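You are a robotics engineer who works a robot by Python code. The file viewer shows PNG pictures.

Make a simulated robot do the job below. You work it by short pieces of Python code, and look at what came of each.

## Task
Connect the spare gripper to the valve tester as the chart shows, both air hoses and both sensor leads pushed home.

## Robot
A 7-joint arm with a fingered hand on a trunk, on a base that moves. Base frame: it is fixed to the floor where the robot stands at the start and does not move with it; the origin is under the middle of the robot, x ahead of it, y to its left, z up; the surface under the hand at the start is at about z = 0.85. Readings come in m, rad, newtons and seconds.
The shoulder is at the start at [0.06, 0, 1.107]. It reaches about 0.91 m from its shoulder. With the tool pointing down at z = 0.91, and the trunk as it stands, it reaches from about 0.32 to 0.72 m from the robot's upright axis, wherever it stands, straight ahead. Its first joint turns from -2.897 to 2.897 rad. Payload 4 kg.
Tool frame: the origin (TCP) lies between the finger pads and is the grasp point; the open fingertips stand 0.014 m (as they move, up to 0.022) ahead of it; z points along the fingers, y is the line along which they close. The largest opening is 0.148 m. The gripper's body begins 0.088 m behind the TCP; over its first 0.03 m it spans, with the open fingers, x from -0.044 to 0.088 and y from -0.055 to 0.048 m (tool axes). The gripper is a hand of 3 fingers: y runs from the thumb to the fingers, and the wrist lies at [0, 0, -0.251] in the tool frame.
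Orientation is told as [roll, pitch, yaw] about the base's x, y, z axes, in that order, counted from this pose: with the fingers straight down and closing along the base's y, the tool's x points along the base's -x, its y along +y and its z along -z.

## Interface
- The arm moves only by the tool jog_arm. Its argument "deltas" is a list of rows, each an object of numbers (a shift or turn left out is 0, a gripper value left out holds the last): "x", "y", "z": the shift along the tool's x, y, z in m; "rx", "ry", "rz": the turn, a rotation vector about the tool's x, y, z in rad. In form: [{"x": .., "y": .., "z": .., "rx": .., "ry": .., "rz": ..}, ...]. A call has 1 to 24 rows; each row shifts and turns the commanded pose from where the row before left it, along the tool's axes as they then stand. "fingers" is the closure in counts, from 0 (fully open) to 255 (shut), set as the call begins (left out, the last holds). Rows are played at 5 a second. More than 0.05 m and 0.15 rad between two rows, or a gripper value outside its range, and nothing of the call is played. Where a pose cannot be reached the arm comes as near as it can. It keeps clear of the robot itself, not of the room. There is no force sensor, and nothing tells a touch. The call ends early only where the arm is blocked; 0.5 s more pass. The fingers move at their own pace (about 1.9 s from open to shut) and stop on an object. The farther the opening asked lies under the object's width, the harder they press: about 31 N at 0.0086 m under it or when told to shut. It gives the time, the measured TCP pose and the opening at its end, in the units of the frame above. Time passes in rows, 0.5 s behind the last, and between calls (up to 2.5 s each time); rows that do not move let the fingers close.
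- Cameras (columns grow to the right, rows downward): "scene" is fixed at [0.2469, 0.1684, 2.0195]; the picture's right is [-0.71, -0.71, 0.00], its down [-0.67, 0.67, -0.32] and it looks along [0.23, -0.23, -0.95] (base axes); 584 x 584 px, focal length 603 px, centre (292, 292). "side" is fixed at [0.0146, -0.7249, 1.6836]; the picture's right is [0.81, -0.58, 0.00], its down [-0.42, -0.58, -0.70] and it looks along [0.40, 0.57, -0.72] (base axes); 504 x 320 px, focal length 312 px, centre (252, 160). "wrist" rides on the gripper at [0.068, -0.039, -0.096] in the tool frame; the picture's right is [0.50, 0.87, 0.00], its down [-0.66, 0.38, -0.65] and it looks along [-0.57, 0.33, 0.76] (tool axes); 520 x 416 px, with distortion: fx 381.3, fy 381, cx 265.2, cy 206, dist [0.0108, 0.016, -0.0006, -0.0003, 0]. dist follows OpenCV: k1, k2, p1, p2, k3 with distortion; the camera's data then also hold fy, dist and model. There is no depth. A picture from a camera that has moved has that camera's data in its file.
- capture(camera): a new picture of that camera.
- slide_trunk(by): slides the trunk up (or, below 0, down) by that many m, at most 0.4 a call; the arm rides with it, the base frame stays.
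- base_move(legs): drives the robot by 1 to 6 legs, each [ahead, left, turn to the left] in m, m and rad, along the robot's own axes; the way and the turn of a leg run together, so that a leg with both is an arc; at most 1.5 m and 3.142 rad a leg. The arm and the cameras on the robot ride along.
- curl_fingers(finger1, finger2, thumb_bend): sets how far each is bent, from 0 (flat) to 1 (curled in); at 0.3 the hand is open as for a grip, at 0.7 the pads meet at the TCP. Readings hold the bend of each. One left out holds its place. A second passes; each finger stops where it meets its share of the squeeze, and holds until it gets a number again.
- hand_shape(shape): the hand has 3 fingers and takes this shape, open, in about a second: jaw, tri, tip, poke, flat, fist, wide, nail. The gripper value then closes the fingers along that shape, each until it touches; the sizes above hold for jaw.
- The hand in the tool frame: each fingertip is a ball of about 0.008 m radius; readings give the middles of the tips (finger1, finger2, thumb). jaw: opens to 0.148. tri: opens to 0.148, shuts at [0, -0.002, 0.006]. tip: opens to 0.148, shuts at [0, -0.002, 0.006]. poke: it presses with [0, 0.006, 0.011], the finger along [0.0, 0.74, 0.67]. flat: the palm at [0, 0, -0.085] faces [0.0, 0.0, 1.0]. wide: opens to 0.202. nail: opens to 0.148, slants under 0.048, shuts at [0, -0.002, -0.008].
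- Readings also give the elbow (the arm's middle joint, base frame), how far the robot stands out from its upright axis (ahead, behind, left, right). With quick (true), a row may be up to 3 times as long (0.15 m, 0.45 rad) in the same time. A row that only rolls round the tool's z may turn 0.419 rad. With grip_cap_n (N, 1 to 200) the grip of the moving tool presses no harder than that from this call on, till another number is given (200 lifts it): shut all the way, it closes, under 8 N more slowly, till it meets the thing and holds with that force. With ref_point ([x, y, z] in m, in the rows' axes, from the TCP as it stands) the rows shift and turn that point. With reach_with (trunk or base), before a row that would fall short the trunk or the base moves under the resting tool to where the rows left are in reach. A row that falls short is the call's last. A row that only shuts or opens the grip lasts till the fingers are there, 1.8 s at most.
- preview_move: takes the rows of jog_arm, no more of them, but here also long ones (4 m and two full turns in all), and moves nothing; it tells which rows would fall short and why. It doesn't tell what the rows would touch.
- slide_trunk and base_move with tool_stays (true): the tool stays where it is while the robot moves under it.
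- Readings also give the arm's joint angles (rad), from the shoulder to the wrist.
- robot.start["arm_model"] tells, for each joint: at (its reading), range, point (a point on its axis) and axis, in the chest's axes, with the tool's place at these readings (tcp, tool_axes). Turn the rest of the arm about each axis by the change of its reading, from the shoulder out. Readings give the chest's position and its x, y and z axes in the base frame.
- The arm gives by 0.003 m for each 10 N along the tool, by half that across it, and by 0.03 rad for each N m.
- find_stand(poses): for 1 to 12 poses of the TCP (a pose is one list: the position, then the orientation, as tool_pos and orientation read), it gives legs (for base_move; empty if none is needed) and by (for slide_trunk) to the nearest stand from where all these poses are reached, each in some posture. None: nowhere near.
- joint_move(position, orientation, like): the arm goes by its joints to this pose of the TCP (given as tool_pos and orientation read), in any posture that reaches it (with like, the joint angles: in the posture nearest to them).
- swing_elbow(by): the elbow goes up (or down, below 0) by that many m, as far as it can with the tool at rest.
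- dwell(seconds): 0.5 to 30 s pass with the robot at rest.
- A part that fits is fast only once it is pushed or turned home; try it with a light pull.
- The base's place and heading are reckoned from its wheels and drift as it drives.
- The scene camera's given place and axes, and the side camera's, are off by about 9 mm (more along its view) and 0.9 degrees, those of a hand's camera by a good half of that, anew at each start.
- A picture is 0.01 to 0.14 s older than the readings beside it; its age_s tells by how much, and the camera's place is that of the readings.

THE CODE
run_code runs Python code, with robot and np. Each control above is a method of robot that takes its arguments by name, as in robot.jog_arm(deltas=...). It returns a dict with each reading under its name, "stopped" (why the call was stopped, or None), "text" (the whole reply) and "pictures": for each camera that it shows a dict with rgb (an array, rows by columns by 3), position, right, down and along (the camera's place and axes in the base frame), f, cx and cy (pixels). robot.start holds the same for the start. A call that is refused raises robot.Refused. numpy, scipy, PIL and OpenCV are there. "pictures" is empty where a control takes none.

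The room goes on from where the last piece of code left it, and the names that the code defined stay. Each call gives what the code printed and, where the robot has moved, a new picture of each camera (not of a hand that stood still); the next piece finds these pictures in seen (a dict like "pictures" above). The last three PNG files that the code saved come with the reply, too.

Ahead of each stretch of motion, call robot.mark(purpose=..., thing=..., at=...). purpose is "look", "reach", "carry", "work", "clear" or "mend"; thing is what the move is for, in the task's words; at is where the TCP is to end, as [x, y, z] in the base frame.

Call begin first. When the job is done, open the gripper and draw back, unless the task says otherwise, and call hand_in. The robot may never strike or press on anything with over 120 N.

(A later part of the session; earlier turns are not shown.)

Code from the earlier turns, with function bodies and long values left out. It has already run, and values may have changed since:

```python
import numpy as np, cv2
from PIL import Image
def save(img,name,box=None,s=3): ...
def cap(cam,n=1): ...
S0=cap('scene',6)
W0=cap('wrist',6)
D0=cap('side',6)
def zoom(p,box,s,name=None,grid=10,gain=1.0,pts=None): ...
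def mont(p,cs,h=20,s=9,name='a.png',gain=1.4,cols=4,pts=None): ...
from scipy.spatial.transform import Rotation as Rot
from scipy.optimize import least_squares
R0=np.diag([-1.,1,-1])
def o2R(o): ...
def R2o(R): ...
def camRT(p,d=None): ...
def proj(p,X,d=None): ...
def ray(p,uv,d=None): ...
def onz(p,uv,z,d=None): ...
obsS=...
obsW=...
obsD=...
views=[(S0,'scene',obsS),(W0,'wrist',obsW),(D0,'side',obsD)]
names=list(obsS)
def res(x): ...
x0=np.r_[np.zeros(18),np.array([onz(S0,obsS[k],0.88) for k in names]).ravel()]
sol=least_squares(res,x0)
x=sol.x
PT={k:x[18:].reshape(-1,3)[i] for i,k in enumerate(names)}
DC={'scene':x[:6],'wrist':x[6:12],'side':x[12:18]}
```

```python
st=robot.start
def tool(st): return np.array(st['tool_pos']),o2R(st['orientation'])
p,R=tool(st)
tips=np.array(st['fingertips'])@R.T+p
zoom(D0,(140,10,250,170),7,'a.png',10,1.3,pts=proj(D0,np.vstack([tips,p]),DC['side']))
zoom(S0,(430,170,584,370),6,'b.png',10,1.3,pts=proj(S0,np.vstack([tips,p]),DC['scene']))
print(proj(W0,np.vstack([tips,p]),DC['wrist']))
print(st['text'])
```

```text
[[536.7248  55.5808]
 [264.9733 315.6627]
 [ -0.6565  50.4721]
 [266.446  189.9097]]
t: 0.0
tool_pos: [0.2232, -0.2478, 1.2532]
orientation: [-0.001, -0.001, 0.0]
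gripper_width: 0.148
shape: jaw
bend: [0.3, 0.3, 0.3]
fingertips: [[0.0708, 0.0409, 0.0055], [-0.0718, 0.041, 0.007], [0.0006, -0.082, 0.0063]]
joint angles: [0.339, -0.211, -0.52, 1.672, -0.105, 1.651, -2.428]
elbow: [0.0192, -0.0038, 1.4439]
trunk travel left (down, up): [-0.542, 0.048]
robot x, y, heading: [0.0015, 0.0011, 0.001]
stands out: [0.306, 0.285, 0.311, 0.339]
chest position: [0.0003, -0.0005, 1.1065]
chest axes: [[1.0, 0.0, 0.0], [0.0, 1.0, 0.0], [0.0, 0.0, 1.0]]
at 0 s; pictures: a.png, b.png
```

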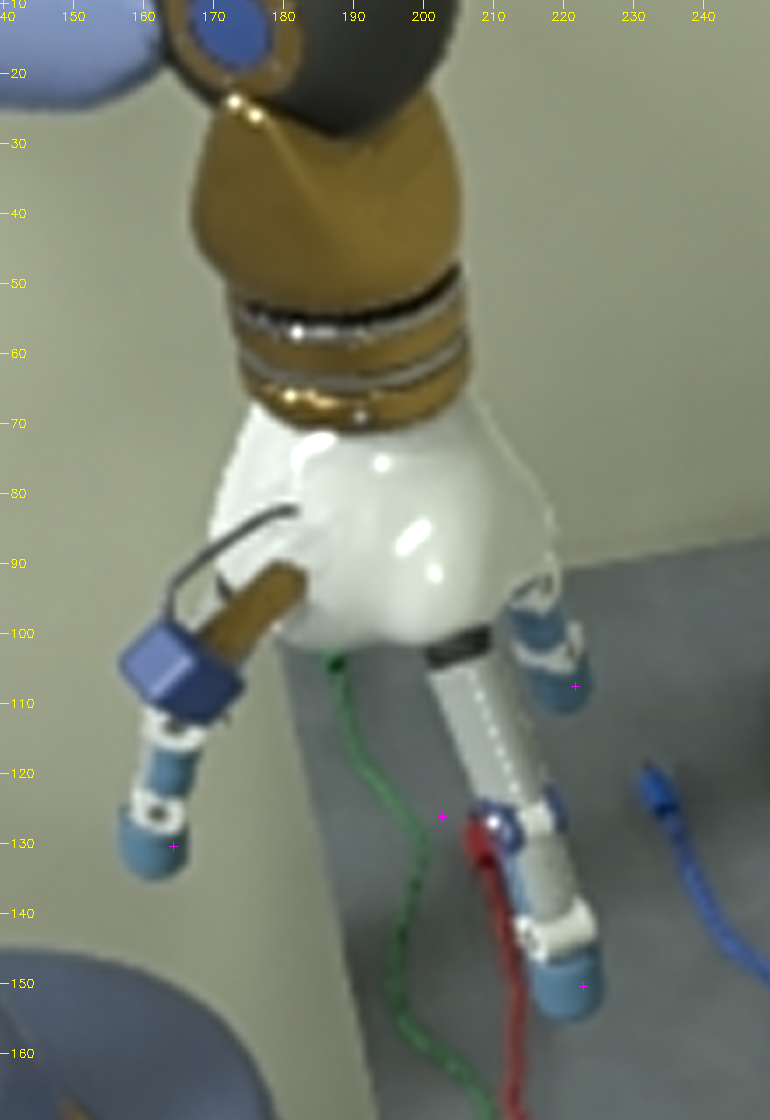

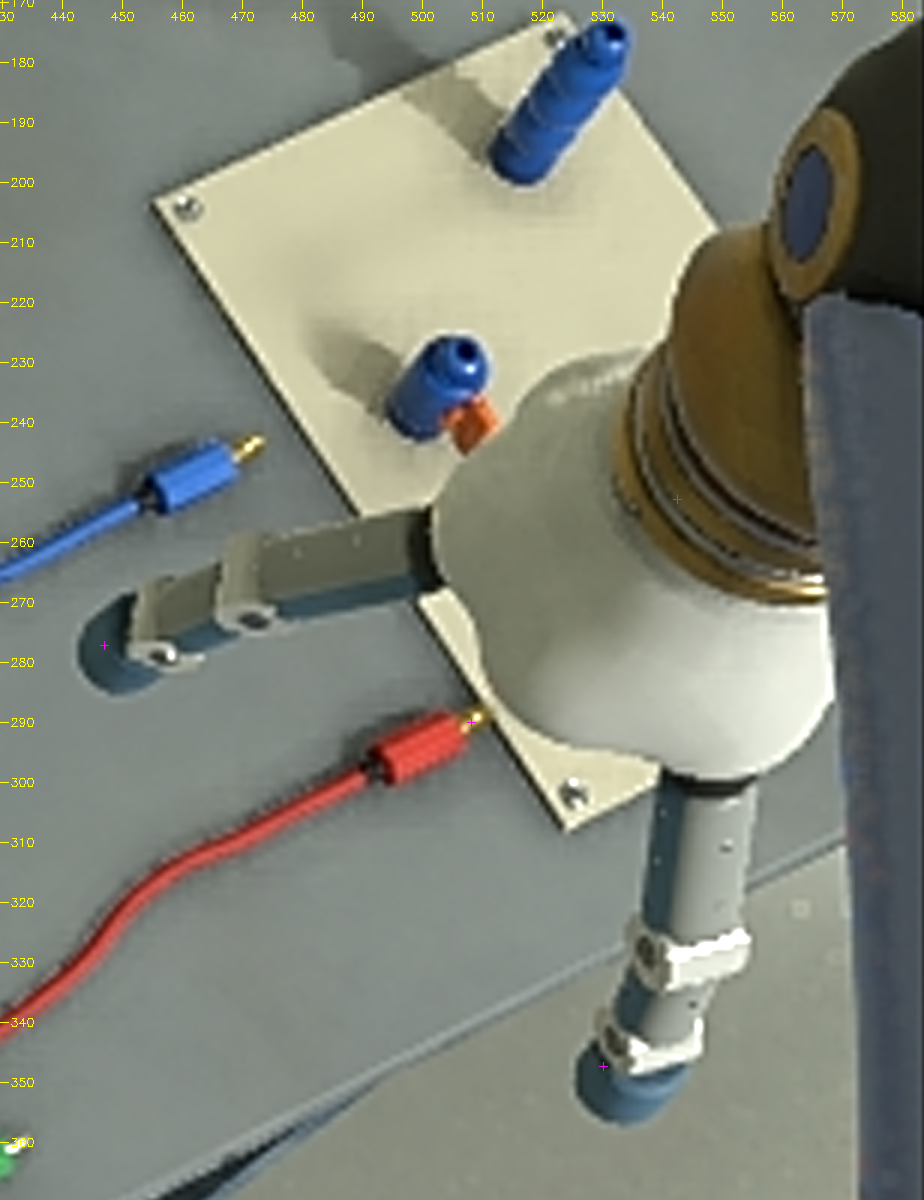

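```python
ports=['A','B','X','Y','JAW','SHUT','PART','OPEN']
Q=np.array([PT[k] for k in ports]); 
vv=np.linalg.svd(Q[:,:2]-Q[:,:2].mean(0))[2][0]; vv=vv*np.sign(vv[1])
U=np.array([vv[1],-vv[0],0]); V=np.array([vv[0],vv[1],0]); Z=np.array([0,0,1.])
TF=np.array([U,V,Z]); print('yaw',np.degrees(np.arctan2(U[1],U[0])))
def uv(x): return TF@x
def xy(u,v,z): return TF.T@np.array([u,v,z])
for k in names: print(k,uv(PT[k]))
def tri(obs):
    A=np.zeros((3,3));b=np.zeros(3)
    for p,d,q in obs:
        t,v=ray(p,q,d); M=np.eye(3)-np.outer(v,v); A+=M;b+=M@t
    X=np.linalg.solve(A,b); return X,[np.round(proj(p,X,d)-q,1) for p,d,q in obs]
s,w,dd=(S0,DC['scene']),(W0,DC['wrist']),(D0,DC['side'])
for nm,o in dict(chartBR=[s+((301.2,132.0),),dd+((366.5,147.5),)],chartBL=[s+((104.2,214.6),),dd+((312.4,79.5),)],chartTR=[s+((305,18),),dd+((398,60),)],chartTL=[s+((44,118),),dd+((324,1),)],
   jawL=[s+((301.5,228),),w+((172,280),)],knob=[s+((204.9,280),),dd+((276.3,110),)],valve=[s+((172.5,310.5),),w+((305.5,321.5),)],plate=[s+((358,226),),w+((120,186),)],jawR=[s+((343,210),),w+((116,242),)]).items():
    X,e=tri(o); print(nm,uv(X),e)
for nm,q in dict(wL=(67.8,318.5),postR=(274.5,179),postL=(149,233),edge1=(103,547),edge2=(460,370),back=(2,273),back2=(420,97),plate1=(455,203),plate2=(524,308)).items(): print(nm,uv(onz(S0,q,0.86 if nm!='wL' else 0.8655,DC['scene'])))
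save(S0,'a.png',(240,380,584,584),3)
save(D0,'b.png',(0,0,260,320),3.5)
AM=robot.start['arm_model']
def fk(q,chest=None,full=False):
    T=np.eye(4); pts=[]
    for i in range(7):
        a=np.array(AM['axis'][i]);a=a/np.linalg.norm(a);pt=np.array(AM['point'][i])
        pts.append(T[:3,:3]@pt+T[:3,3])
        Ri=Rot.from_rotvec(a*(q[i]-AM['at'][i])).as_matrix(); Ti=np.eye(4);Ti[:3,:3]=Ri;Ti[:3,3]=pt-Ri@pt; T=T@Ti
    p=T[:3,:3]@np.array(AM['tcp'])+T[:3,3]; R=T[:3,:3]@np.array(AM['tool_axes']).T
    if chest is not None:
        c,Rc=chest; p=Rc@p+c; R=Rc@R; pts=[Rc@a+c for a in pts]
    return (p,R,np.array(pts)) if full else (p,R)
def chest(st): return np.array(st['chest position']),np.array(st['chest axes']).T
print(fk(st['joint angles'],chest(st),True))
```

```text
yaw -18.975327271595283
JAW [0.555  0.0399 0.9105]
SHUT [ 0.5551 -0.0175  0.9101]
PART [ 0.5548 -0.0747  0.9099]
OPEN [ 0.555  -0.1318  0.9096]
gTFL [0.5547 0.0712 0.9544]
gTFR [ 0.5561 -0.163   0.9527]
gTBR [ 0.6419 -0.1637  0.9514]
gTBL [0.6421 0.0718 0.9533]
gBFL [0.5547 0.0703 0.8571]
gBFR [ 0.5548 -0.1634  0.8566]
A [0.5549 0.3355 0.9114]
B [0.5554 0.2788 0.9109]
X [0.5547 0.2212 0.9116]
Y [0.5547 0.1643 0.9116]
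tTFR [0.5561 0.1328 0.953 ]
tBFR [0.5561 0.1324 0.8576]
tBFL [0.5563 0.3672 0.8567]
tTFL [0.5556 0.3652 0.955 ]
tTBR [0.6435 0.1339 0.9512]
bL [0.4564 0.2973 0.8657]
rL [0.3483 0.2817 0.8658]
gL [0.2922 0.4946 0.8657]
bR [ 0.4685 -0.3241  0.8655]
rR [ 0.3485 -0.3404  0.8655]
gR [ 0.2911 -0.1273  0.8658]
wR [ 0.7258 -0.1564  0.865 ]
chartBR [ 0.7915 -0.1057  1.0035] [array([-0. , -0.2]), array([-0.1,  0.1])]
chartBL [0.7927 0.3083 1.0011] [array([0. , 0.1]), array([ 0.1, -0. ])]
chartTR [ 0.7916 -0.1038  1.2999] [array([0. , 0.1]), array([ 0.1, -0. ])]
chartTL [0.7909 0.3091 1.3004] [array([0.4, 1.3]), array([ 0.5, -0.4])]
jawL [ 0.5882 -0.0027  1.0424] [array([ 0.1, -0.7]), array([ 0.9, -0.4])]
knob [0.599  0.1909 0.9753] [array([0.1, 0.2]), array([ 0.1, -0. ])]
valve [0.5712 0.2669 0.9795] [array([-0.1, -0.9]), array([ 0.9, -0.4])]
plate [ 0.5719 -0.1184  0.9732] [array([ 0. , -0.2]), array([ 0.3, -0.1])]
jawR [ 0.5892 -0.0885  1.0371] [array([ 0.2, -0.7]), array([ 1.1, -0.3])]
wL [0.6893 0.4648 0.8655]
postR [ 0.7951 -0.0462  0.86  ]
postL [0.7954 0.2491 0.86  ]
edge1 [0.2617 0.5523 0.86  ]
edge2 [ 0.2509 -0.1862  0.86  ]
back [0.8446 0.5541 0.86  ]
back2 [ 0.8408 -0.4441  0.86  ]
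plate1 [ 0.5692 -0.3716  0.86  ]
plate2 [ 0.3021 -0.3714  0.86  ]
(array([ 0.2233, -0.249 ,  1.2545]), array([[-1.    ,  0.0008,  0.001 ],
       [ 0.0008,  1.    , -0.0018],
       [-0.001 , -0.0018, -1.    ]]), array([[ 0.0603, -0.0005,  0.9448],
       [ 0.0603, -0.0005,  1.1067],
       [ 0.0404,  0.0065,  1.2054],
       [ 0.017 , -0.0045,  1.4425],
       [ 0.0797, -0.0828,  1.4872],
       [ 0.223 , -0.2486,  1.5052],
       [ 0.2231, -0.2487,  1.4352]]))
at 0 s; pictures: a.png, b.png
```

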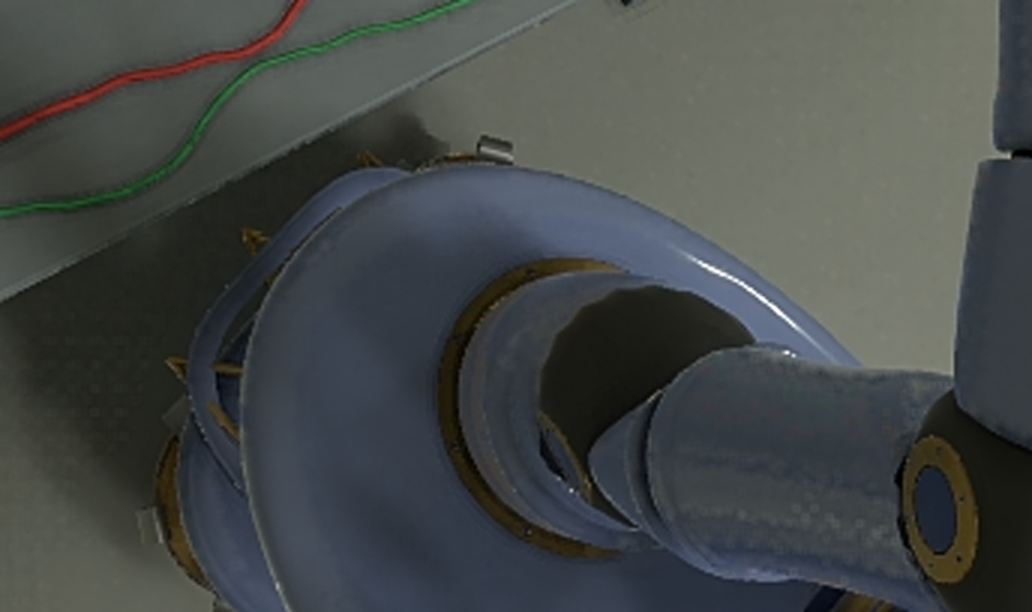

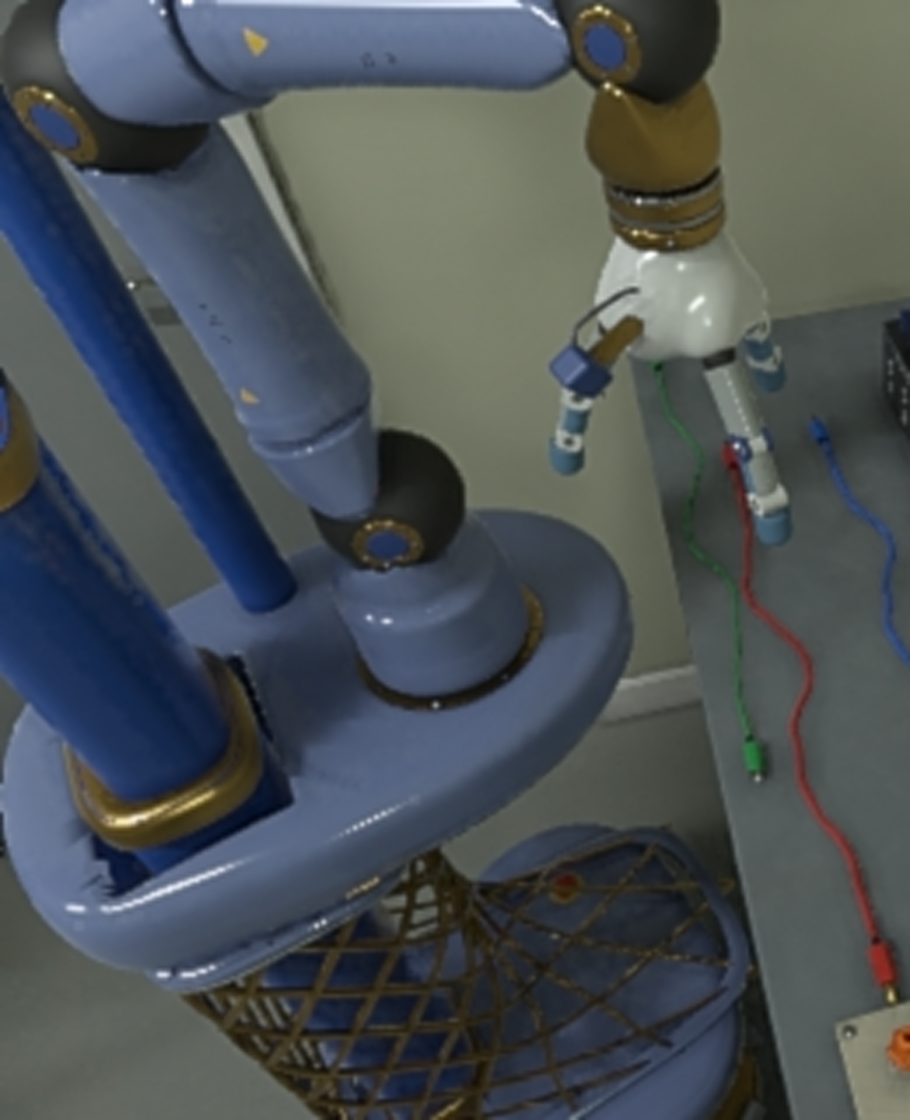

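```python
fh=np.array([np.cos(np.pi/6),0.5,0]); zt=np.array([0,0,1.]); Lh=np.cross(fh,zt)
def Gt(t):  # columns: plug forward, left, up, in tool axes
    t=np.radians(t); return np.array([fh*np.cos(t)+zt*np.sin(t),Lh,fh*np.sin(t)-zt*np.cos(t)]).T
YAW=np.degrees(np.arctan2(U[1],U[0]))
def Rz(d): return Rot.from_euler('z',d,degrees=True).as_matrix()
def Rh(head,t): return Rz(YAW+head)@Gt(t).T     # head: pin heading in the table frame, deg
PIN=-0.0087*fh+0.006*zt
def pose(pt,head,t,ref=None):
    R=Rh(head,t); return np.array(pt)-R@(PIN if ref is None else ref),R
def rows_of(poses,cur):
    p,R=cur; rows=[]
    for p2,R2 in poses:
        d=R.T@(p2-p); w=Rot.from_matrix(R.T@R2).as_rotvec()
        rows.append(dict(x=float(d[0]),y=float(d[1]),z=float(d[2]),rx=float(w[0]),ry=float(w[1]),rz=float(w[2]))); p,R=p2,R2
    return rows
from scipy.interpolate import PchipInterpolator
def path(keys,cur,vmax=0.04,wmax=0.135,nmin=1,ease=True):
    # smooth path through key poses (rotation between keys under 170 deg)
    K=[cur]+list(keys); P_=np.array([k[0] for k in K])
    ws=[Rot.from_matrix(K[i][1].T@K[i+1][1]).as_rotvec() for i in range(len(K)-1)]
    seg=[max(np.linalg.norm(P_[i+1]-P_[i])/vmax,np.linalg.norm(ws[i])/wmax,1e-3) for i in range(len(ws))]
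    s=np.r_[0,np.cumsum(seg)]; fp=PchipInterpolator(s,P_)
    def at(a):
        i=min(np.searchsorted(s,a,side='right')-1,len(ws)-1)
        return fp(a),K[i][1]@Rot.from_rotvec(ws[i]*(a-s[i])/seg[i]).as_matrix()
    n=max(nmin,int(np.ceil(s[-1])))
    while True:
        wt=np.ones(n)
        if ease and n>=4:
            wt[0]=.5; wt[-1]=.35; wt[-2]=.75
        out=[at(a) for a in np.cumsum(wt)/wt.sum()*s[-1]]
        rr=rows_of(out,cur)
        if all(np.linalg.norm([r['x'],r['y'],r['z']])<=min(0.049,vmax*1.25) and np.linalg.norm([r['rx'],r['ry'],r['rz']])<=min(0.148,wmax*1.1) for r in rr): return out
        n+=1
CMD=(np.array([0.2232,-0.2484,1.2540]),R0.copy())
ST=robot.start
def prev(keys,cur=None):
    r=robot.preview_move(deltas=rows_of(keys,cur or CMD)); return r['text']
for t in (30,45):
    ks=[pose(xy(0.40,0.1,1.1),0,t),pose(xy(0.456,0.297,0.96),90,t),pose(xy(0.456,0.297,0.866),90,t),pose(xy(0.5,0.335,0.911),0,t),pose(xy(0.468,-0.25,0.9),-90,t),pose(xy(0.29,-0.127,0.866),-90,t),pose(xy(0.5,-0.13,0.911),0,t)]
    print(t,prev(ks))
```

```text
30 would fall short: row 6, 7 (row 6: joint 4 at its end (1 is at the shoulder); short by 0.029 m and 0.0 rad; another posture of the arm reaches the last pose; with reach_with the robot looks for a place from which the rows are in reach)
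fingertips at the last pose, as now bent (base frame): [[0.505, -0.311, 0.956], [0.381, -0.343, 0.895], [0.427, -0.209, 0.895]]
45 would fall short: row 2, 6, 7 (row 2: joint 4 at its end (1 is at the shoulder); short by 0.234 m and 1.484 rad; another posture of the arm reaches the last pose; with reach_with the robot looks for a place from which the rows are in reach)
fingertips at the last pose, as now bent (base frame): [[0.491, -0.306, 0.975], [0.386, -0.345, 0.888], [0.432, -0.211, 0.888]]
at 0 s; pictures: scene, wrist, side
```

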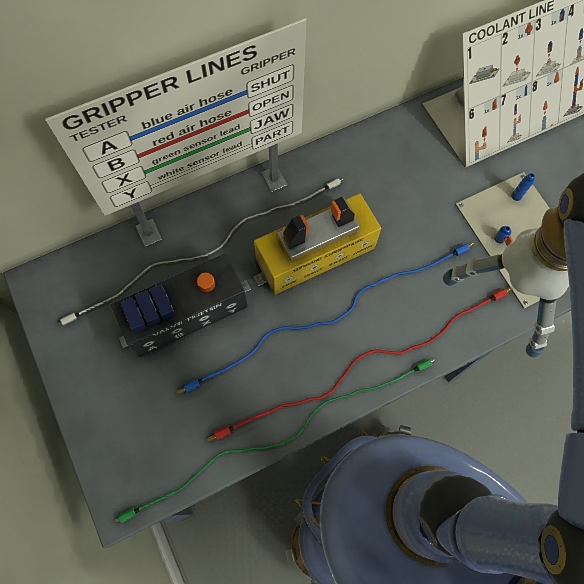

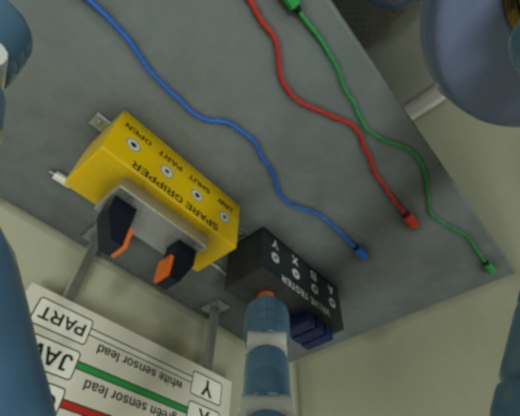

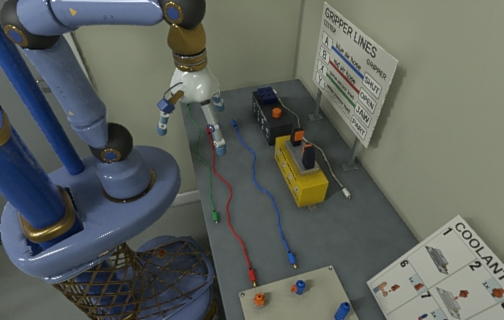

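```python
QL=np.array(AM['range'])
for q4 in (0.035,0.3,0.5,1,2,2.4,2.565):
    q=np.array(AM['at']);q[3]=q4; pts=fk(q,None,True)[2]; print(q4,np.linalg.norm(pts[5]-pts[1]))
def jac(q,ch):
    p,R=fk(q,ch); J=np.zeros((6,7))
    for i in range(7):
        q2=q.copy();q2[i]+=1e-5;p2,R2=fk(q2,ch); J[:3,i]=(p2-p)/1e-5; J[3:,i]=Rot.from_matrix(R2@R.T).as_rotvec()/1e-5
    return p,R,J
def sim(poses,q,ch,show=4):
    q=np.array(q,float)
    for n,(pt,Rt) in enumerate(poses):
        for it in range(8):
            p,R,J=jac(q,ch); e=np.r_[pt-p,Rot.from_matrix(Rt@R.T).as_rotvec()]
            if np.linalg.norm(e)<1e-4: break
            q=np.clip(q+J.T@np.linalg.solve(J@J.T+1e-4*np.eye(6),e),QL[:,0],QL[:,1])
        if n%show==0 or n==len(poses)-1 or np.linalg.norm(e)>2e-3:
            pts=fk(q,ch,True)[2]; print(n,np.round(q,2),'d %.3f'%np.linalg.norm(pts[5]-pts[1]),'elbow',np.round(uv(pts[3]),2),'err %.4f'%np.linalg.norm(e))
    return q
ks=[pose(xy(0.46,0.03,1.14),10,18),pose(xy(0.455,0.27,0.955),90,40)]
pp=path(ks,CMD,wmax=0.14); print(len(pp))
q=sim(pp,ST['joint angles'],chest(ST),2)
print(prev(pp))
print([np.round(uv(a[0]),3) for a in pp])
```

```text
0.035 0.661219949557735
0.3 0.6635533037327204
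0.5 0.6576094034554908
1 0.614306336881078
2 0.4182565543278781
2.4 0.3075216933430272
2.565 0.25802728523268054
31
0 [ 0.35 -0.19 -0.52  1.66 -0.08  1.65 -2.36] d 0.500 elbow [0.02 0.   1.44] err 0.0000
2 [ 0.37 -0.12 -0.49  1.61 -0.    1.65 -2.08] d 0.509 elbow [0.05 0.   1.44] err 0.0000
4 [ 0.38 -0.08 -0.47  1.59  0.06  1.64 -1.78] d 0.514 elbow [0.06 0.   1.44] err 0.0000
6 [ 0.37 -0.06 -0.44  1.6   0.12  1.59 -1.47] d 0.512 elbow [0.07 0.   1.44] err 0.0000
8 [ 0.36 -0.05 -0.41  1.63  0.16  1.53 -1.15] d 0.506 elbow [0.07 0.   1.44] err 0.0000
10 [ 0.34 -0.06 -0.37  1.68  0.18  1.44 -0.82] d 0.495 elbow [0.07 0.01 1.44] err 0.0000
12 [ 0.32 -0.07 -0.33  1.74  0.19  1.33 -0.48] d 0.481 elbow [0.07 0.01 1.44] err 0.0000
14 [ 0.3  -0.08 -0.27  1.81  0.18  1.22 -0.13] d 0.466 elbow [0.06 0.01 1.45] err 0.0000
16 [ 0.28 -0.09 -0.2   1.87  0.15  1.11  0.24] d 0.452 elbow [0.06 0.01 1.45] err 0.0000
18 [ 0.26 -0.08 -0.13  1.92  0.09  1.01  0.64] d 0.440 elbow [0.07 0.02 1.45] err 0.0000
20 [ 0.24 -0.06 -0.11  1.97  0.16  0.92  0.65] d 0.427 elbow [0.07 0.02 1.44] err 0.0000
22 [ 0.21 -0.02 -0.13  2.03  0.37  0.84  0.25] d 0.410 elbow [0.09 0.02 1.44] err 0.0000
24 [ 0.2   0.06 -0.11  2.09  0.61  0.79 -0.17] d 0.395 elbow [0.11 0.02 1.44] err 0.0000
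26 [ 0.2   0.19 -0.05  2.11  0.83  0.76 -0.59] d 0.390 elbow [0.16 0.03 1.43] err 0.0000
28 [ 0.2   0.36  0.05  2.07  0.98  0.76 -0.94] d 0.399 elbow [0.21 0.04 1.41] err 0.0001
30 [ 0.19  0.46  0.11  2.03  1.01  0.76 -1.09] d 0.412 elbow [0.24 0.05 1.39] err 0.0000
Traceback (most recent call last):
  File "code9", line 23, in <module>
    print(prev(pp))
          ~~~~^^^^
  File "code8", line 39, in prev
    r=robot.preview_move(deltas=rows_of(keys,cur or CMD)); return r['text']
Refused: the rows must be a list of 1 to 24 entries
at 0 s; pictures: none, as the robot has not moved
```

```python
LOG=[]
def go(poses,fingers=None,**kw):
    global CMD,ST
    for i in range(0,len(poses),24):
        ch=poses[i:i+24]; rows=rows_of(ch,CMD); a=dict(deltas=rows,**kw)
        if fingers is not None and i==0: a['fingers']=fingers
        r=robot.jog_arm(**a); ST=r; CMD=ch[-1]
        p,R=tool(r); e=p-CMD[0]; w=Rot.from_matrix(R@CMD[1].T).as_rotvec()
        print('t',r['t'],'stopped',r['stopped'],'tcp',uv(p),'err mm',np.round(uv(e)*1000,1),'rot',np.round(TF@w,4),'q',r['joint angles'])
        if r['stopped'] or np.linalg.norm(e)>0.01:
            print(r['text']); CMD=(p,R); return r
    return r
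def hand(r): print('width',r['gripper_width'],'bend',r['bend'],'tips',r['fingertips'])
tgt=pose(xy(0.455,0.285,0.945),90,40)
ks=[pose(xy(0.42,0.10,1.12),125,18),tgt]
pp=path(ks,CMD,vmax=0.04,wmax=0.12); print(len(pp))
q=sim(pp,ST['joint angles'],chest(ST),4)
tx=prev(pp); print(tx)
if 'fall short' not in tx.split('\n')[0] or 'no' in tx[:10].lower():
    robot.mark(purpose='reach',thing='blue air hose, left plug',at=[float(a) for a in tgt[0]])
    r=go(pp,fingers=203); hand(r); print(r['text'])
```

```text
15
0 [ 0.33 -0.2  -0.48  1.68 -0.09  1.65 -2.32] d 0.494 elbow [0.02 0.   1.44] err 0.0000
4 [ 0.22 -0.02 -0.25  1.72  0.11  1.58 -1.6 ] d 0.485 elbow [0.09 0.01 1.44] err 0.0000
8 [ 0.11  0.19 -0.15  1.78  0.38  1.35 -1.09] d 0.473 elbow [0.15 0.04 1.43] err 0.0000
12 [ 0.07  0.4  -0.05  1.97  0.87  0.9  -1.04] d 0.426 elbow [0.22 0.06 1.4 ] err 0.0000
14 [ 0.08  0.49  0.02  2.02  1.09  0.76 -1.13] d 0.414 elbow [0.24 0.07 1.39] err 0.0000
every row is in reach
fingertips at the last pose, as now bent (base frame): [[0.545, 0.188, 1.004], [0.582, 0.076, 0.925], [0.447, 0.122, 0.925]]
t 3.5 stopped None tcp [0.4523 0.2885 0.9572] err mm [-2.7  0.7  2. ] rot [0.0012 0.0011 0.0033] q [0.082, 0.485, 0.019, 2.023, 1.087, 0.768, -1.129]
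width 0.0301 bend [0.62, 0.62, 0.62] tips [[0.0188, 0.0103, 0.0061], [-0.0191, 0.0112, 0.0055], [-0.0001, -0.0231, 0.0058]]
t: 3.5
tool_pos: [0.5215, 0.1258, 0.9572]
orientation: [0.397, 0.592, -1.253]
gripper_width: 0.0301
shape: jaw
bend: [0.62, 0.62, 0.62]
fingertips: [[0.0188, 0.0103, 0.0061], [-0.0191, 0.0112, 0.0055], [-0.0001, -0.0231, 0.0058]]
joint angles: [0.082, 0.485, 0.019, 2.023, 1.087, 0.768, -1.129]
elbow: [0.2524, -0.0169, 1.3885]
joints allow a turn about the tool's z of: [4.189, -3.665]
trunk travel left (down, up): [-0.542, 0.048]
robot x, y, heading: [0.0015, 0.0011, 0.001]
stands out: [0.565, 0.285, 0.311, 0.261]
chest position: [0.0003, -0.0004, 1.1065]
chest axes: [[1.0, 0.0, 0.0], [0.0, 1.0, -0.0001], [0.0, 0.0001, 1.0]]
at 4 s; pictures: scene, wrist, side
```

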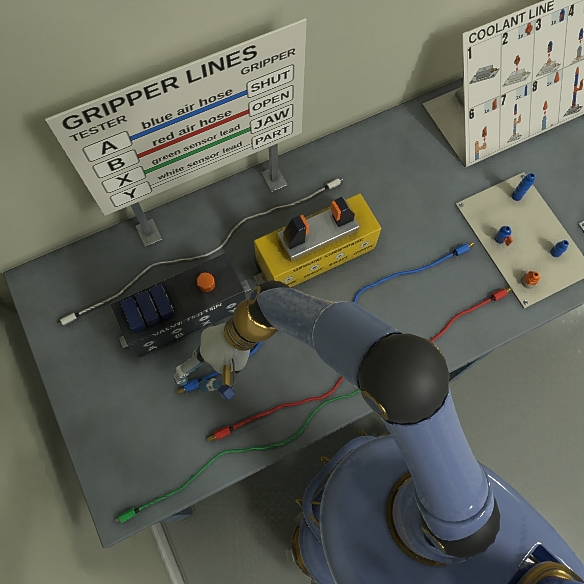

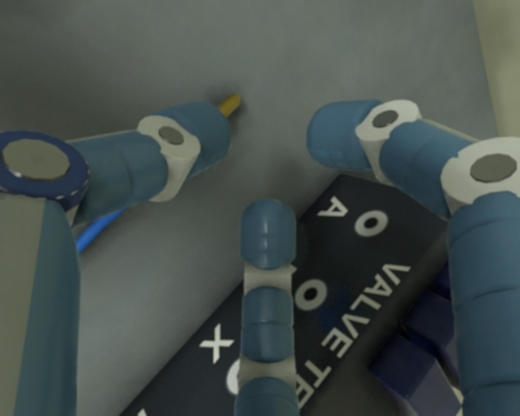

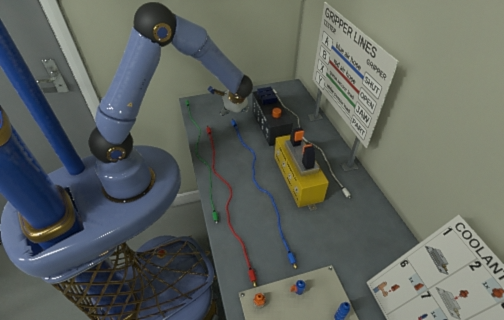

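```python
def snap(n=3,cam='wrist'):
    p=cap(cam,n); p['st']=ST; return p
W1=snap(); S1=cap('scene',3); D1=cap('side',3)
p,R=tool(ST)
print(W1['position'],R.T@(W1['position']-p),R.T@camRT(W1)[0])
p0,Rr=tool(robot.start); print(Rr.T@(W0['position']-p0),Rr.T@camRT(W0)[0])
tips=np.array(ST['fingertips'])@R.T+p
zoom(W1,(120,60,440,340),4,'a.png',20,1.4,pts=proj(W1,np.vstack([tips,p,PT['A'],PT['B'],PT['X'],PT['bL']]),DC['wrist']))
zoom(S1,(160,300,290,420),8,'b.png',10,1.5,pts=proj(S1,np.vstack([tips,p]),DC['scene']))
```

```text
[0.447  0.116  1.0555] [ 0.0664 -0.0396 -0.0966] [[ 0.4987 -0.6552 -0.5674]
 [ 0.8668  0.377   0.3265]
 [-0.0001 -0.6546  0.7559]]
[ 0.0679 -0.0404 -0.0981] [[ 0.5003 -0.6552 -0.5661]
 [ 0.8659  0.3783  0.3274]
 [-0.0003 -0.654   0.7565]]
at 4 s; pictures: a.png, b.png
```

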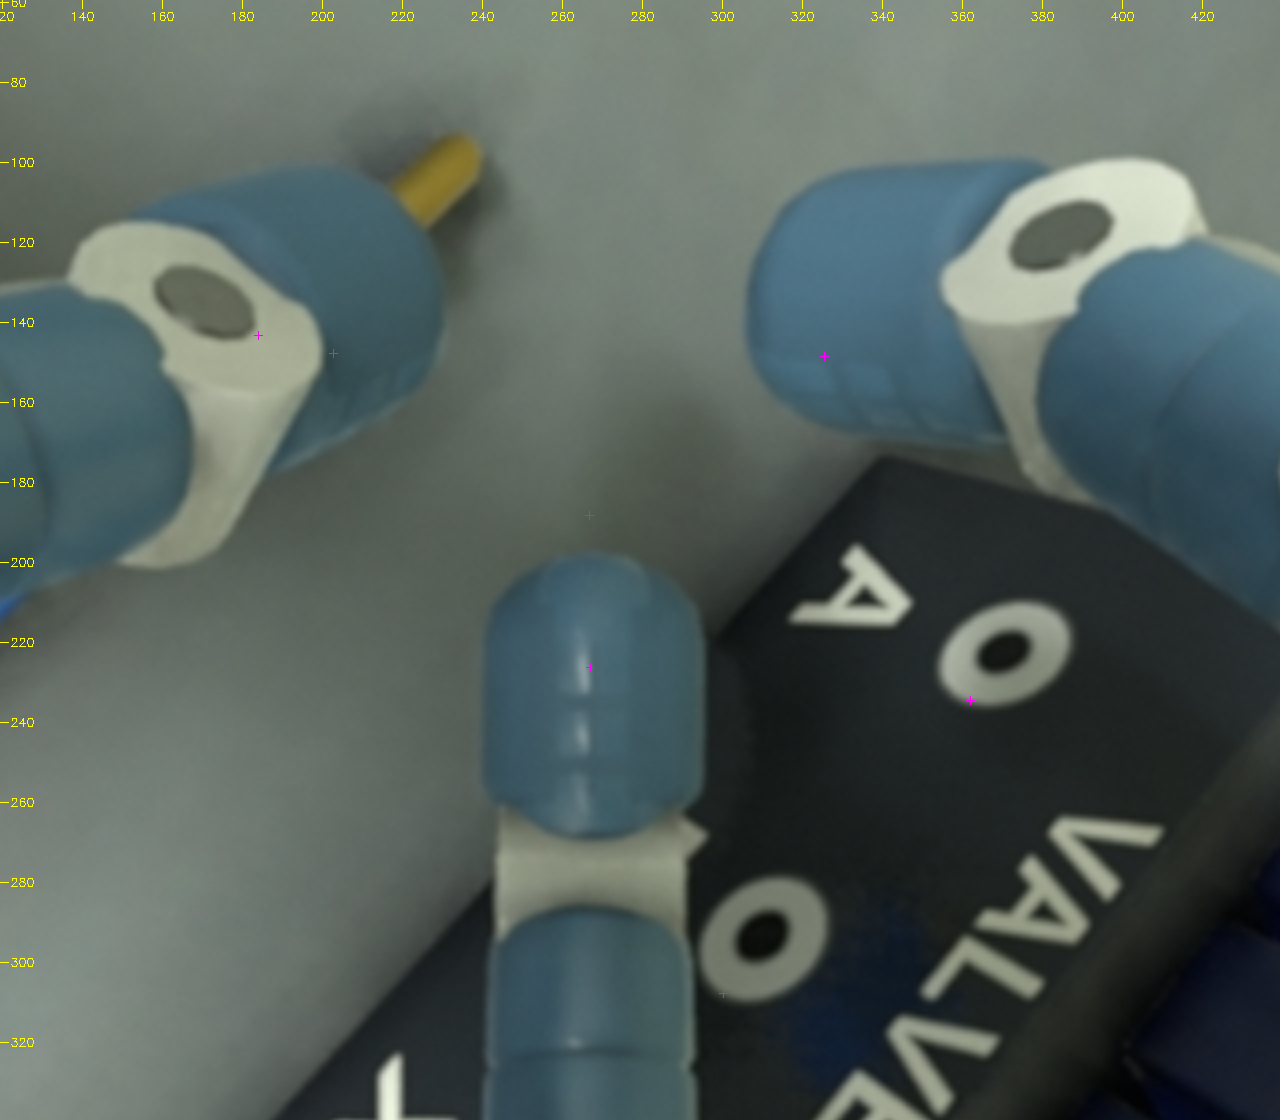

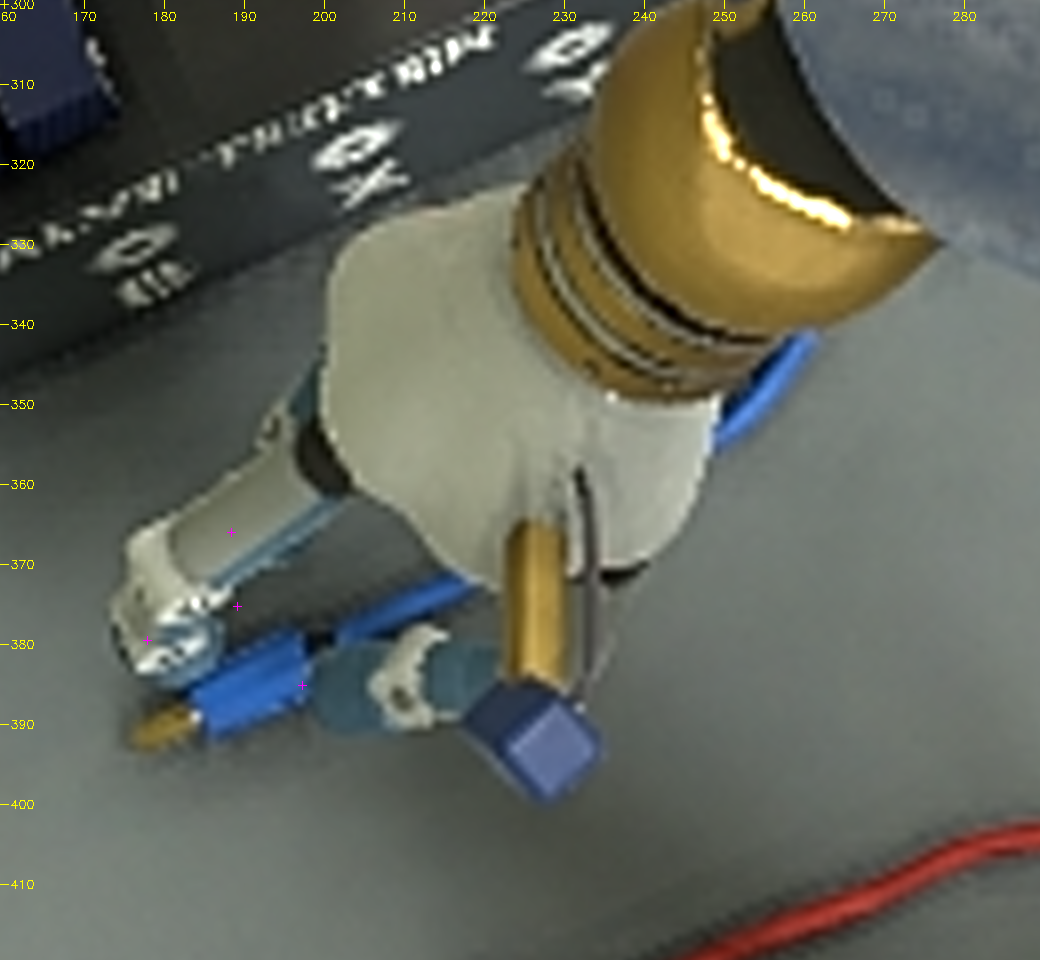

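```python
for i in range(2):
    r=robot.capture(camera='wrist'); print(r['text']); w=r['pictures']['wrist']
    p,R=tool(r) if 'tool_pos' in r else tool(ST)
    print(w['position'],R.T@(w['position']-p))
print('cmd',CMD[0],R2o(CMD[1]))
pf,Rf=fk(ST['joint angles'],chest(ST)); print('fk',pf,R2o(Rf))
```

```text
taken
[0.447  0.116  1.0555] [ 0.0664 -0.0396 -0.0966]
taken
[0.447  0.116  1.0555] [ 0.0664 -0.0396 -0.0966]
cmd [0.5239 0.1242 0.9552] [ 0.3972  0.5904 -1.2561]
fk [0.5212 0.1254 0.9565] [ 0.3964  0.5917 -1.2524]
at 4 s; pictures: none, as the robot has not moved
```

```python
from scipy.ndimage import map_coordinates
def ring_edges(p,c,rmax,chan=2,n=72,skip=None):
    g=p['rgbf'][:,:,chan]; inn=[];out=[]
    rs=np.arange(0,rmax,0.1)
    for a in np.arange(n)*2*np.pi/n:
        if skip and skip(np.degrees(a)): continue
        d=np.array([np.cos(a),np.sin(a)]); pr=map_coordinates(g,[c[1]+rs*d[1],c[0]+rs*d[0]],order=3,mode='nearest')
        gr=np.gradient(pr); i=np.argmax(gr); 
        if i>=len(rs)-3: continue
        j=i+np.argmin(gr[i:]); inn.append(c+rs[i]*d); out.append(c+rs[j]*d)
    return np.array(inn),np.array(out)
def ell(pts):
    pts=np.array(pts,np.float32)
    for it in range(4):
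        (cx,cy),(a,b),an=cv2.fitEllipse(pts); t=np.radians(an); q=(pts-[cx,cy])@np.array([[np.cos(t),-np.sin(t)],[np.sin(t),np.cos(t)]])
        e=(np.hypot(q[:,0]/a*2,q[:,1]/b*2)-1)*(a+b)/4; k=np.abs(e)<max(0.25,2.5*np.median(np.abs(e))*1.5)
        if k.all(): break
        pts=pts[k]
    return np.array([cx,cy]),(a,b,an),np.std(e),pts
def ring(p,c,rmax,verbose=True,**kw):
    c=np.array(c,float)
    for it in range(2):
        i,o=ring_edges(p,c,rmax,**kw); ci,ei,si,pi=ell(i); co,eo,so,po=ell(o); c=ci
    if verbose: print('in',ci,np.round(ei,1),'%.2f'%si,'out',co,np.round(eo,1),'%.2f'%so,len(po))
    return dict(ci=ci,co=co,pi=pi,po=po)
RW1={'A':ring(W1,(370.5,222.5),22),'B':ring(W1,(310,294),21,skip=lambda a:140<a<210)}
RW0={k:ring(W0,obsW[k],11 if k in('OPEN','PART','SHUT') else 8.5) for k in ports}
```

```text
in [370.4308 222.5533] [ 9.4 14.  64.6] 0.09 out [370.7861 223.023 ] [23.7 33.8 65.9] 0.12 72
in [310.1926 293.6454] [11.  14.6 48.8] 0.09 out [310.3468 294.2979] [27.2 34.7 49.2] 0.09 58
in [336.1898 300.9453] [  6.1  13.4 149.8] 1.23 out [336.0966 301.0517] [ 13.9  16.1 133.7] 0.10 39
in [313.0089 282.4252] [  3.7  55.1 150.6] 4.21 out [311.3788 279.7589] [ 11.9  15.3 170. ] 1.34 69
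in [293.6241 265.5745] [  4.1   7.6 139.3] 0.32 out [293.2761 265.498 ] [10.9 14.4  2.6] 1.47 72
in [275.13   257.1194] [  1.7   3.7 147.2] 0.08 out [274.9516 257.1169] [  6.5  12.1 152.9] 0.06 72
in [223.9469 216.3789] [  1.8   3.7 141.7] 0.05 out [223.9254 216.5031] [  6.8  11.9 143.6] 0.09 67
in [196.7611 194.8209] [  2.1   5.1 141.2] 0.14 out [196.5972 194.8297] [  7.7  12.8 140.3] 0.11 72
in [166.635  170.8455] [  2.    4.3 136.9] 0.07 out [166.514  170.9677] [  7.8  14.1 137.7] 0.08 69
in [133.262  144.3975] [  2.4   6.4 132.3] 0.09 out [132.9678 144.3238] [  8.5  15.2 134.2] 0.10 71
at 4 s; pictures: none, as the robot has not moved
```

```python
# structured bundle
def campose_tool(p):
    # average of tool readings (tcp reading, FK) and the camera's own reading gives the pose used for a wrist view
    return p
PAR=dict(yaw=np.radians(YAW),ut=0.555,ug=0.555,vt=0.25,vg=-0.046,sp=0.057,zp=0.9105,zt=0.857,Ro=0.010,hp=0.008,fo=0.002,fz=0.0)
def port_pos(k,P_):
    i=ports.index(k); y=P_['yaw']; Uu=np.array([np.cos(y),np.sin(y),0]); Vv=np.array([-np.sin(y),np.cos(y),0])
    u,v=(P_['ut'],P_['vt']) if i<4 else (P_['ug'],P_['vg'])
    return Uu*u+Vv*(v+(1.5-i%4)*P_['sp'])+Z*P_['zp']
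VIEWS=[dict(p=S0,cam='scene',pts=obsS,sig=.4),dict(p=D0,cam='side',pts=obsD,sig=.4),
       dict(p=W0,cam='wrist',pts={k:v for k,v in obsW.items() if k not in('Y','JAW','SHUT','PART','OPEN')},rings={k:RW0[k] for k in('Y','JAW','SHUT','PART','OPEN')},sig=.4,stand=0),
       dict(p=W1,cam='wrist',pts=dict(tBFL=(341.2,172.3)),rings=RW1,sig=.7,stand=0,tips={0:(337,135),1:(267.7,222.5),2:(199,133)})]
free=[k for k in names if k not in ports]
SOL=None
def rays(p,uvs,d):
    Rc,t=camRT(p,d)
    K=np.array([[p['f'],0,p['cx']-.5],[0,p.get('fy',p['f']),p['cy']-.5],[0,0,1]])
    n=cv2.undistortPoints(np.array(uvs,float).reshape(-1,1,2),K,np.array(p.get('dist',np.zeros(5)),float))[:,0]
    v=np.c_[n,np.ones(len(n))]@Rc.T; return t,v/np.linalg.norm(v,axis=1)[:,None]
def shifted(p,s):
    # picture whose stated pose is corrected for base drift s=(dx,dy,dyaw)
    q=dict(p); Rr=Rot.from_euler('z',s[2]).as_matrix()
    q['position']=Rr@p['position']+np.array([s[0],s[1],0])
    for k in('right','down','along'): q[k]=Rr@p[k]
    return q
def bundle(verbose=True):
    global PAR,DC,PT,SOL,U,V,TF,YAW,DRIFT
    pk=list(PAR); wv=[v for v in VIEWS if v['cam']=='wrist']; ns=max(v['stand'] for v in wv)
    DRIFT=globals().get('DRIFT',[np.zeros(3)])
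    while len(DRIFT)<=ns: DRIFT.append(DRIFT[-1].copy())
    x0=np.r_[[PAR[k] for k in pk],DC['scene'],DC['side'],DC['wrist'],np.concatenate([v.get('n',np.zeros(6)) for v in wv]),np.concatenate([PT[k] for k in free]),np.concatenate([np.zeros(0)]+DRIFT[1:])]
    def unpack(x):
        P_=dict(zip(pk,x)); i=len(pk); D={'scene':x[i:i+6],'side':x[i+6:i+12],'wrist':x[i+12:i+18]}; i+=18
        N=x[i:i+6*len(wv)].reshape(-1,6); i+=6*len(wv); X=dict(zip(free,x[i:i+3*len(free)].reshape(-1,3))); i+=3*len(free)
        for k in ports: X[k]=port_pos(k,P_)
        return P_,D,N,X,[np.zeros(3)]+list(x[i:].reshape(-1,3))
    def res(x,rep=False):
        P_,D,N,X,DR=unpack(x); r=[]; j=0; n=np.array([np.cos(P_['yaw']),np.sin(P_['yaw']),0])
        for v in VIEWS:
            d=D[v['cam']]; p=v['p']; r0=len(r)
            if v['cam']=='wrist':
                if 'tips' in v:
                    T=np.array(p['st']['fingertips']); T=T+P_['fo']*np.c_[T[:,:2]/np.linalg.norm(T[:,:2],axis=1)[:,None],np.zeros(3)]+[0,0,P_['fz']]
                    for i,q in v['tips'].items(): r+=list((proj(CT,T[i],d)-q)/2.5)
                d=d+N[j]; r+=list(N[j,:3]/0.0005)+list(N[j,3:]/0.0012); j+=1
                if v['stand']: p=shifted(p,DR[v['stand']])
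            ks=list(v.get('pts',{}))
            if ks: r+=list(((proj(p,np.array([X[k] for k in ks]),d)-np.array([v['pts'][k] for k in ks]))/v['sig']).ravel())
            for k,g in v.get('rings',{}).items():
                t,vs=rays(p,g['po'][::3],d); s=((X[k]-t)@n)/(vs@n); H=t+vs*s[:,None]
                r+=list((np.linalg.norm(H-X[k],axis=1)-P_['Ro'])/(s.mean()/381*0.5))
            if rep: print(v['cam'],'rms %.2f'%np.sqrt(np.mean(np.square(r[r0:]))),end='; ')
        for c,s in (('scene',1),('wrist',.55),('side',1)): r+=list(D[c][:3]/(0.006*s))+list(D[c][3:]/(0.009*s))
        r+=[(X[k][2]-P_['zt'])/0.001 for k in ('gBFL','gBFR','tBFR','tBFL')]
        r+=[(X[k][2]-P_['zt']-P_['hp'])/0.0007 for k in ('bL','rL','gL','bR','rR','gR','wR')]
        r+=[(P_['hp']-0.008)/0.001,(P_['fo']-0.001)/0.002,P_['fz']/0.002,(P_['ut']-P_['ug'])/0.001]
        for a,b in zip(DR[:-1],DR[1:]): r+=list((b-a)/[0.02,0.02,0.03])
        return np.array(r)
    sol=least_squares(res,x0,x_scale=0.001,loss='soft_l1',f_scale=2); SOL=sol
    PAR,DC,N,PT,DRIFT=unpack(sol.x)
    for v,nn in zip(wv,N): v['n']=nn
    YAW=np.degrees(PAR['yaw']); U=np.array([np.cos(PAR['yaw']),np.sin(PAR['yaw']),0]); V=np.cross(Z,U); TF=np.array([U,V,Z])
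    if verbose:
        res(sol.x,True); sd=np.sqrt(np.diag(np.linalg.pinv(sol.jac.T@sol.jac)))
        print(); print({k:(round(float(PAR[k]),4),round(float(s),4)) for k,s in zip(pk,sd)}); print('wrist',DC['wrist'],'sd',sd[len(pk)+12:len(pk)+18]); print('noise',N[-2:]); print('drift',DRIFT)
# stated wrist camera in the tool frame
def camtool(p):
    a,R=tool(p['st']); return R.T@(p['position']-a),R.T@camRT(p)[0]
W0['st']=robot.start
CT={k:W0[k] for k in('f','fy','cx','cy','dist')}
CT.update(position=np.array([0.0677,-0.0391,-0.0965]),right=np.array([0.5,0.866,0]),down=np.array([-0.6552,0.3783,-0.6543]),along=np.array([-0.5667,0.3272,0.7562]))
bundle()
for k in ('A','SHUT','bL','bR','rL','rR'): print(k,uv(PT[k]))
```

```text
scene rms 0.39; side rms 0.59; wrist rms 0.74; wrist rms 0.33; 
{'yaw': (-0.3269, 0.0031), 'ut': (0.5632, 0.0017), 'ug': (0.5631, 0.0017), 'vt': (0.2556, 0.0023), 'vg': (-0.044, 0.0022), 'sp': (0.0579, 0.0002), 'zp': (0.9041, 0.003), 'zt': (0.8497, 0.0033), 'Ro': (0.0101, 0.0001), 'hp': (0.008, 0.0008), 'fo': (0.002, 0.0008), 'fz': (0.0012, 0.0017)}
wrist [-0.0008  0.0039  0.0054  0.0022 -0.0039 -0.0097] sd [0.0006 0.0012 0.0034 0.0022 0.002  0.0029]
noise [[ 0.0001 -0.0002  0.0002  0.0006 -0.0001  0.0002]
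 [ 0.0001  0.0001 -0.0001 -0.0003  0.     -0.0006]]
drift [array([0., 0., 0.])]
A [0.5632 0.3425 0.9041]
SHUT [ 0.5631 -0.015   0.9041]
bL [0.4637 0.3034 0.8578]
bR [ 0.4763 -0.3251  0.8578]
rL [0.3542 0.2875 0.8578]
rR [ 0.3547 -0.3416  0.8577]
at 4 s; pictures: none, as the robot has not moved
```

```python
robot.mark(purpose='reach',thing='blue air hose, left plug',at=[float(a) for a in xy(0.4637,0.298,0.868)])
r=robot.curl_fingers(finger1=0.95); ST=r; hand(r); print(r['text'])
```

```text
width 0.025 bend [0.91, 0.62, 0.62] tips [[-0.017, -0.0099, -0.0281], [-0.0191, 0.0112, 0.0055], [-0.0001, -0.0231, 0.0058]]
t: 4.8
tool_pos: [0.5218, 0.1262, 0.9567]
orientation: [0.399, 0.589, -1.253]
gripper_width: 0.025
shape: fingers
bend: [0.91, 0.62, 0.62]
fingertips: [[-0.017, -0.0099, -0.0281], [-0.0191, 0.0112, 0.0055], [-0.0001, -0.0231, 0.0058]]
joint angles: [0.082, 0.485, 0.021, 2.023, 1.091, 0.764, -1.133]
elbow: [0.2524, -0.0169, 1.3885]
trunk travel left (down, up): [-0.542, 0.048]
robot x, y, heading: [0.0015, 0.0011, 0.001]
stands out: [0.565, 0.285, 0.311, 0.261]
chest position: [0.0004, -0.0004, 1.1065]
chest axes: [[1.0, 0.0, -0.0001], [0.0, 1.0, -0.0001], [0.0001, 0.0001, 1.0]]
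at 5 s; pictures: scene, wrist, side
```

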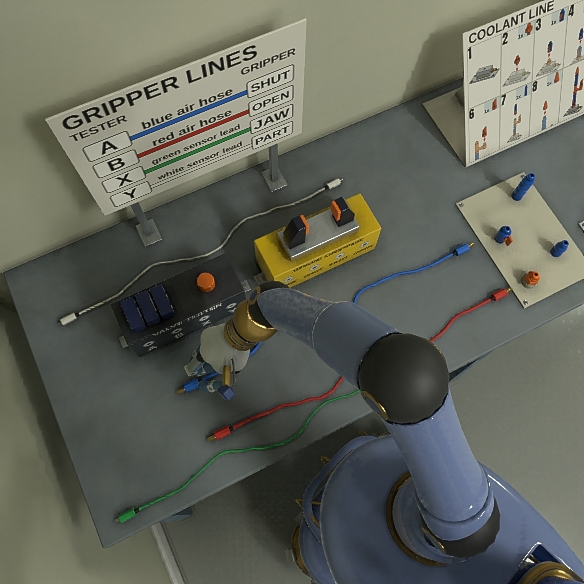

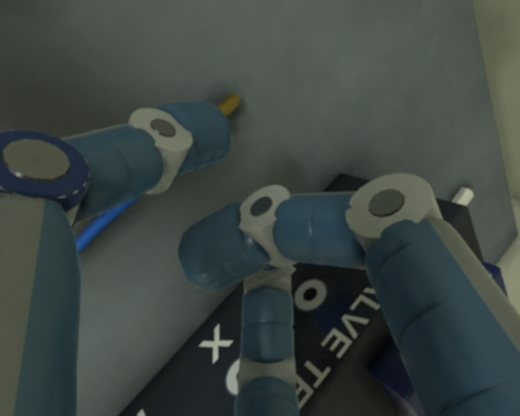

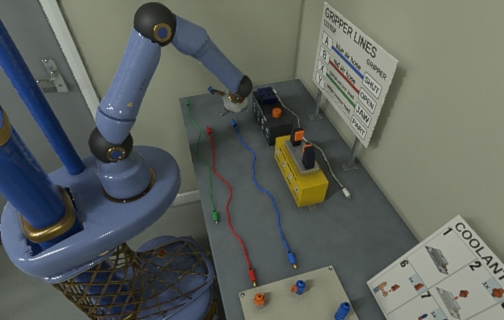

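```python
W2=snap()
def wd(p): return DC['wrist']
zc=0.8575
for nm,a,b in (('bL',(201.5,380.0),(176.2,392.0)),('rL',(232.5,427.3),(206.8,439.6)),('gL',(138.6,509.3),(114.3,521.2)),('wL',(78.4,313.5),(57.5,323.6)),('bR',(452.3,253.8),(473.5,242.7)),('rR',(490.2,299.2),(511,288)),('gR',(413.7,370),(434,359.6)),('wR',(324.3,188.2),(342.8,178.8))):
    A_,B_=uv(onz(S0,a,zc,DC['scene'])),uv(onz(S0,b,zc,DC['scene'])); print(nm,A_,B_,np.linalg.norm(B_-A_),np.degrees(np.arctan2(*(B_-A_)[1::-1])))
print('pin tip',uv(onz(W1,(238,94.5),zc,DC['wrist'])),'pin',uv(onz(W1,(222,111),zc,DC['wrist'])),'cable',uv(onz(W2,(100,226),zc-.002,DC['wrist'])))
def plug_model(c,head,L=0.030,Wd=0.015,H=0.015,pl=0.016,pr=0.003,pitch=0,roll=0,Rm=None):
    R=Rz(YAW+head)@Rot.from_euler('yx',[-pitch,roll],degrees=True).as_matrix() if Rm is None else Rm
    cs=np.array([[x,y,z] for x in(-L/2,L/2) for y in(-Wd/2,Wd/2) for z in(-H/2,H/2)])
    E=[(cs[i],cs[j]) for i in range(8) for j in range(i) if np.count_nonzero(cs[i]!=cs[j])==1]
    an=np.linspace(0,2*np.pi,17)
    for x in(L/2,L/2+pl):
        ci=np.c_[np.full(17,x),pr*np.cos(an),pr*np.sin(an)]; E+=list(zip(ci[:-1],ci[1:]))
    E.append((np.array([-L/2-0.01,0,0]),np.array([L/2+pl,0,0])))
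    return [(c+R@a,c+R@b) for a,b in E]
def overlay(p,d,E,box,s,name,gain=1.4,pts=None,grid=20,col=(255,255,255)):
    b=zoom(p,box,s,None,grid,gain,pts)
    for a_,b_ in E:
        q=proj(p,np.array([a_,b_]),d); q=((q-[box[0],box[1]]+.5)*s-.5)
        cv2.line(b,tuple(int(round(v*16)) for v in q[0]),tuple(int(round(v*16)) for v in q[1]),col,1,cv2.LINE_AA,4)
    if name: Image.fromarray(b).save(name)
    return b
E=plug_model(xy(0.4637,0.3034,zc),90)
overlay(W2,DC['wrist'],E,(60,60,300,280),4,'a.png')
overlay(S0,DC['scene'],E,(165,365,215,405),18,'b.png',grid=10)
```

```text
bL [0.4642 0.2814 0.8575] [0.4644 0.3349 0.8575] 0.05346957529668609 89.76095379091032
rL [0.3543 0.265  0.8575] [0.3551 0.3181 0.8575] 0.05312043773395173 89.13373171093178
gL [0.2967 0.4794 0.8575] [0.2973 0.5262 0.8575] 0.04682182836900768 89.18691894250077
wL [0.7005 0.4507 0.8575] [0.6989 0.4957 0.8575] 0.0450096201190796 92.06080410464774
bR [ 0.476  -0.3017  0.8575] [ 0.4779 -0.3559  0.8575] 0.05421767033200789 -87.94619115629597
rR [ 0.3543 -0.3182  0.8575] [ 0.3559 -0.3704  0.8575] 0.0522459576804023 -88.24520081370267
gR [ 0.2964 -0.1016  0.8575] [ 0.2966 -0.1484  0.8575] 0.046852425942408835 -89.76755663824986
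wR [ 0.7354 -0.1313  0.8575] [ 0.7382 -0.179   0.8575] 0.04778379265524999 -86.63436554142577
pin tip [0.4632 0.3353 0.8575] pin [0.4639 0.3219 0.8575] cable [0.4655 0.234  0.8555]
at 5 s; pictures: a.png, b.png
```

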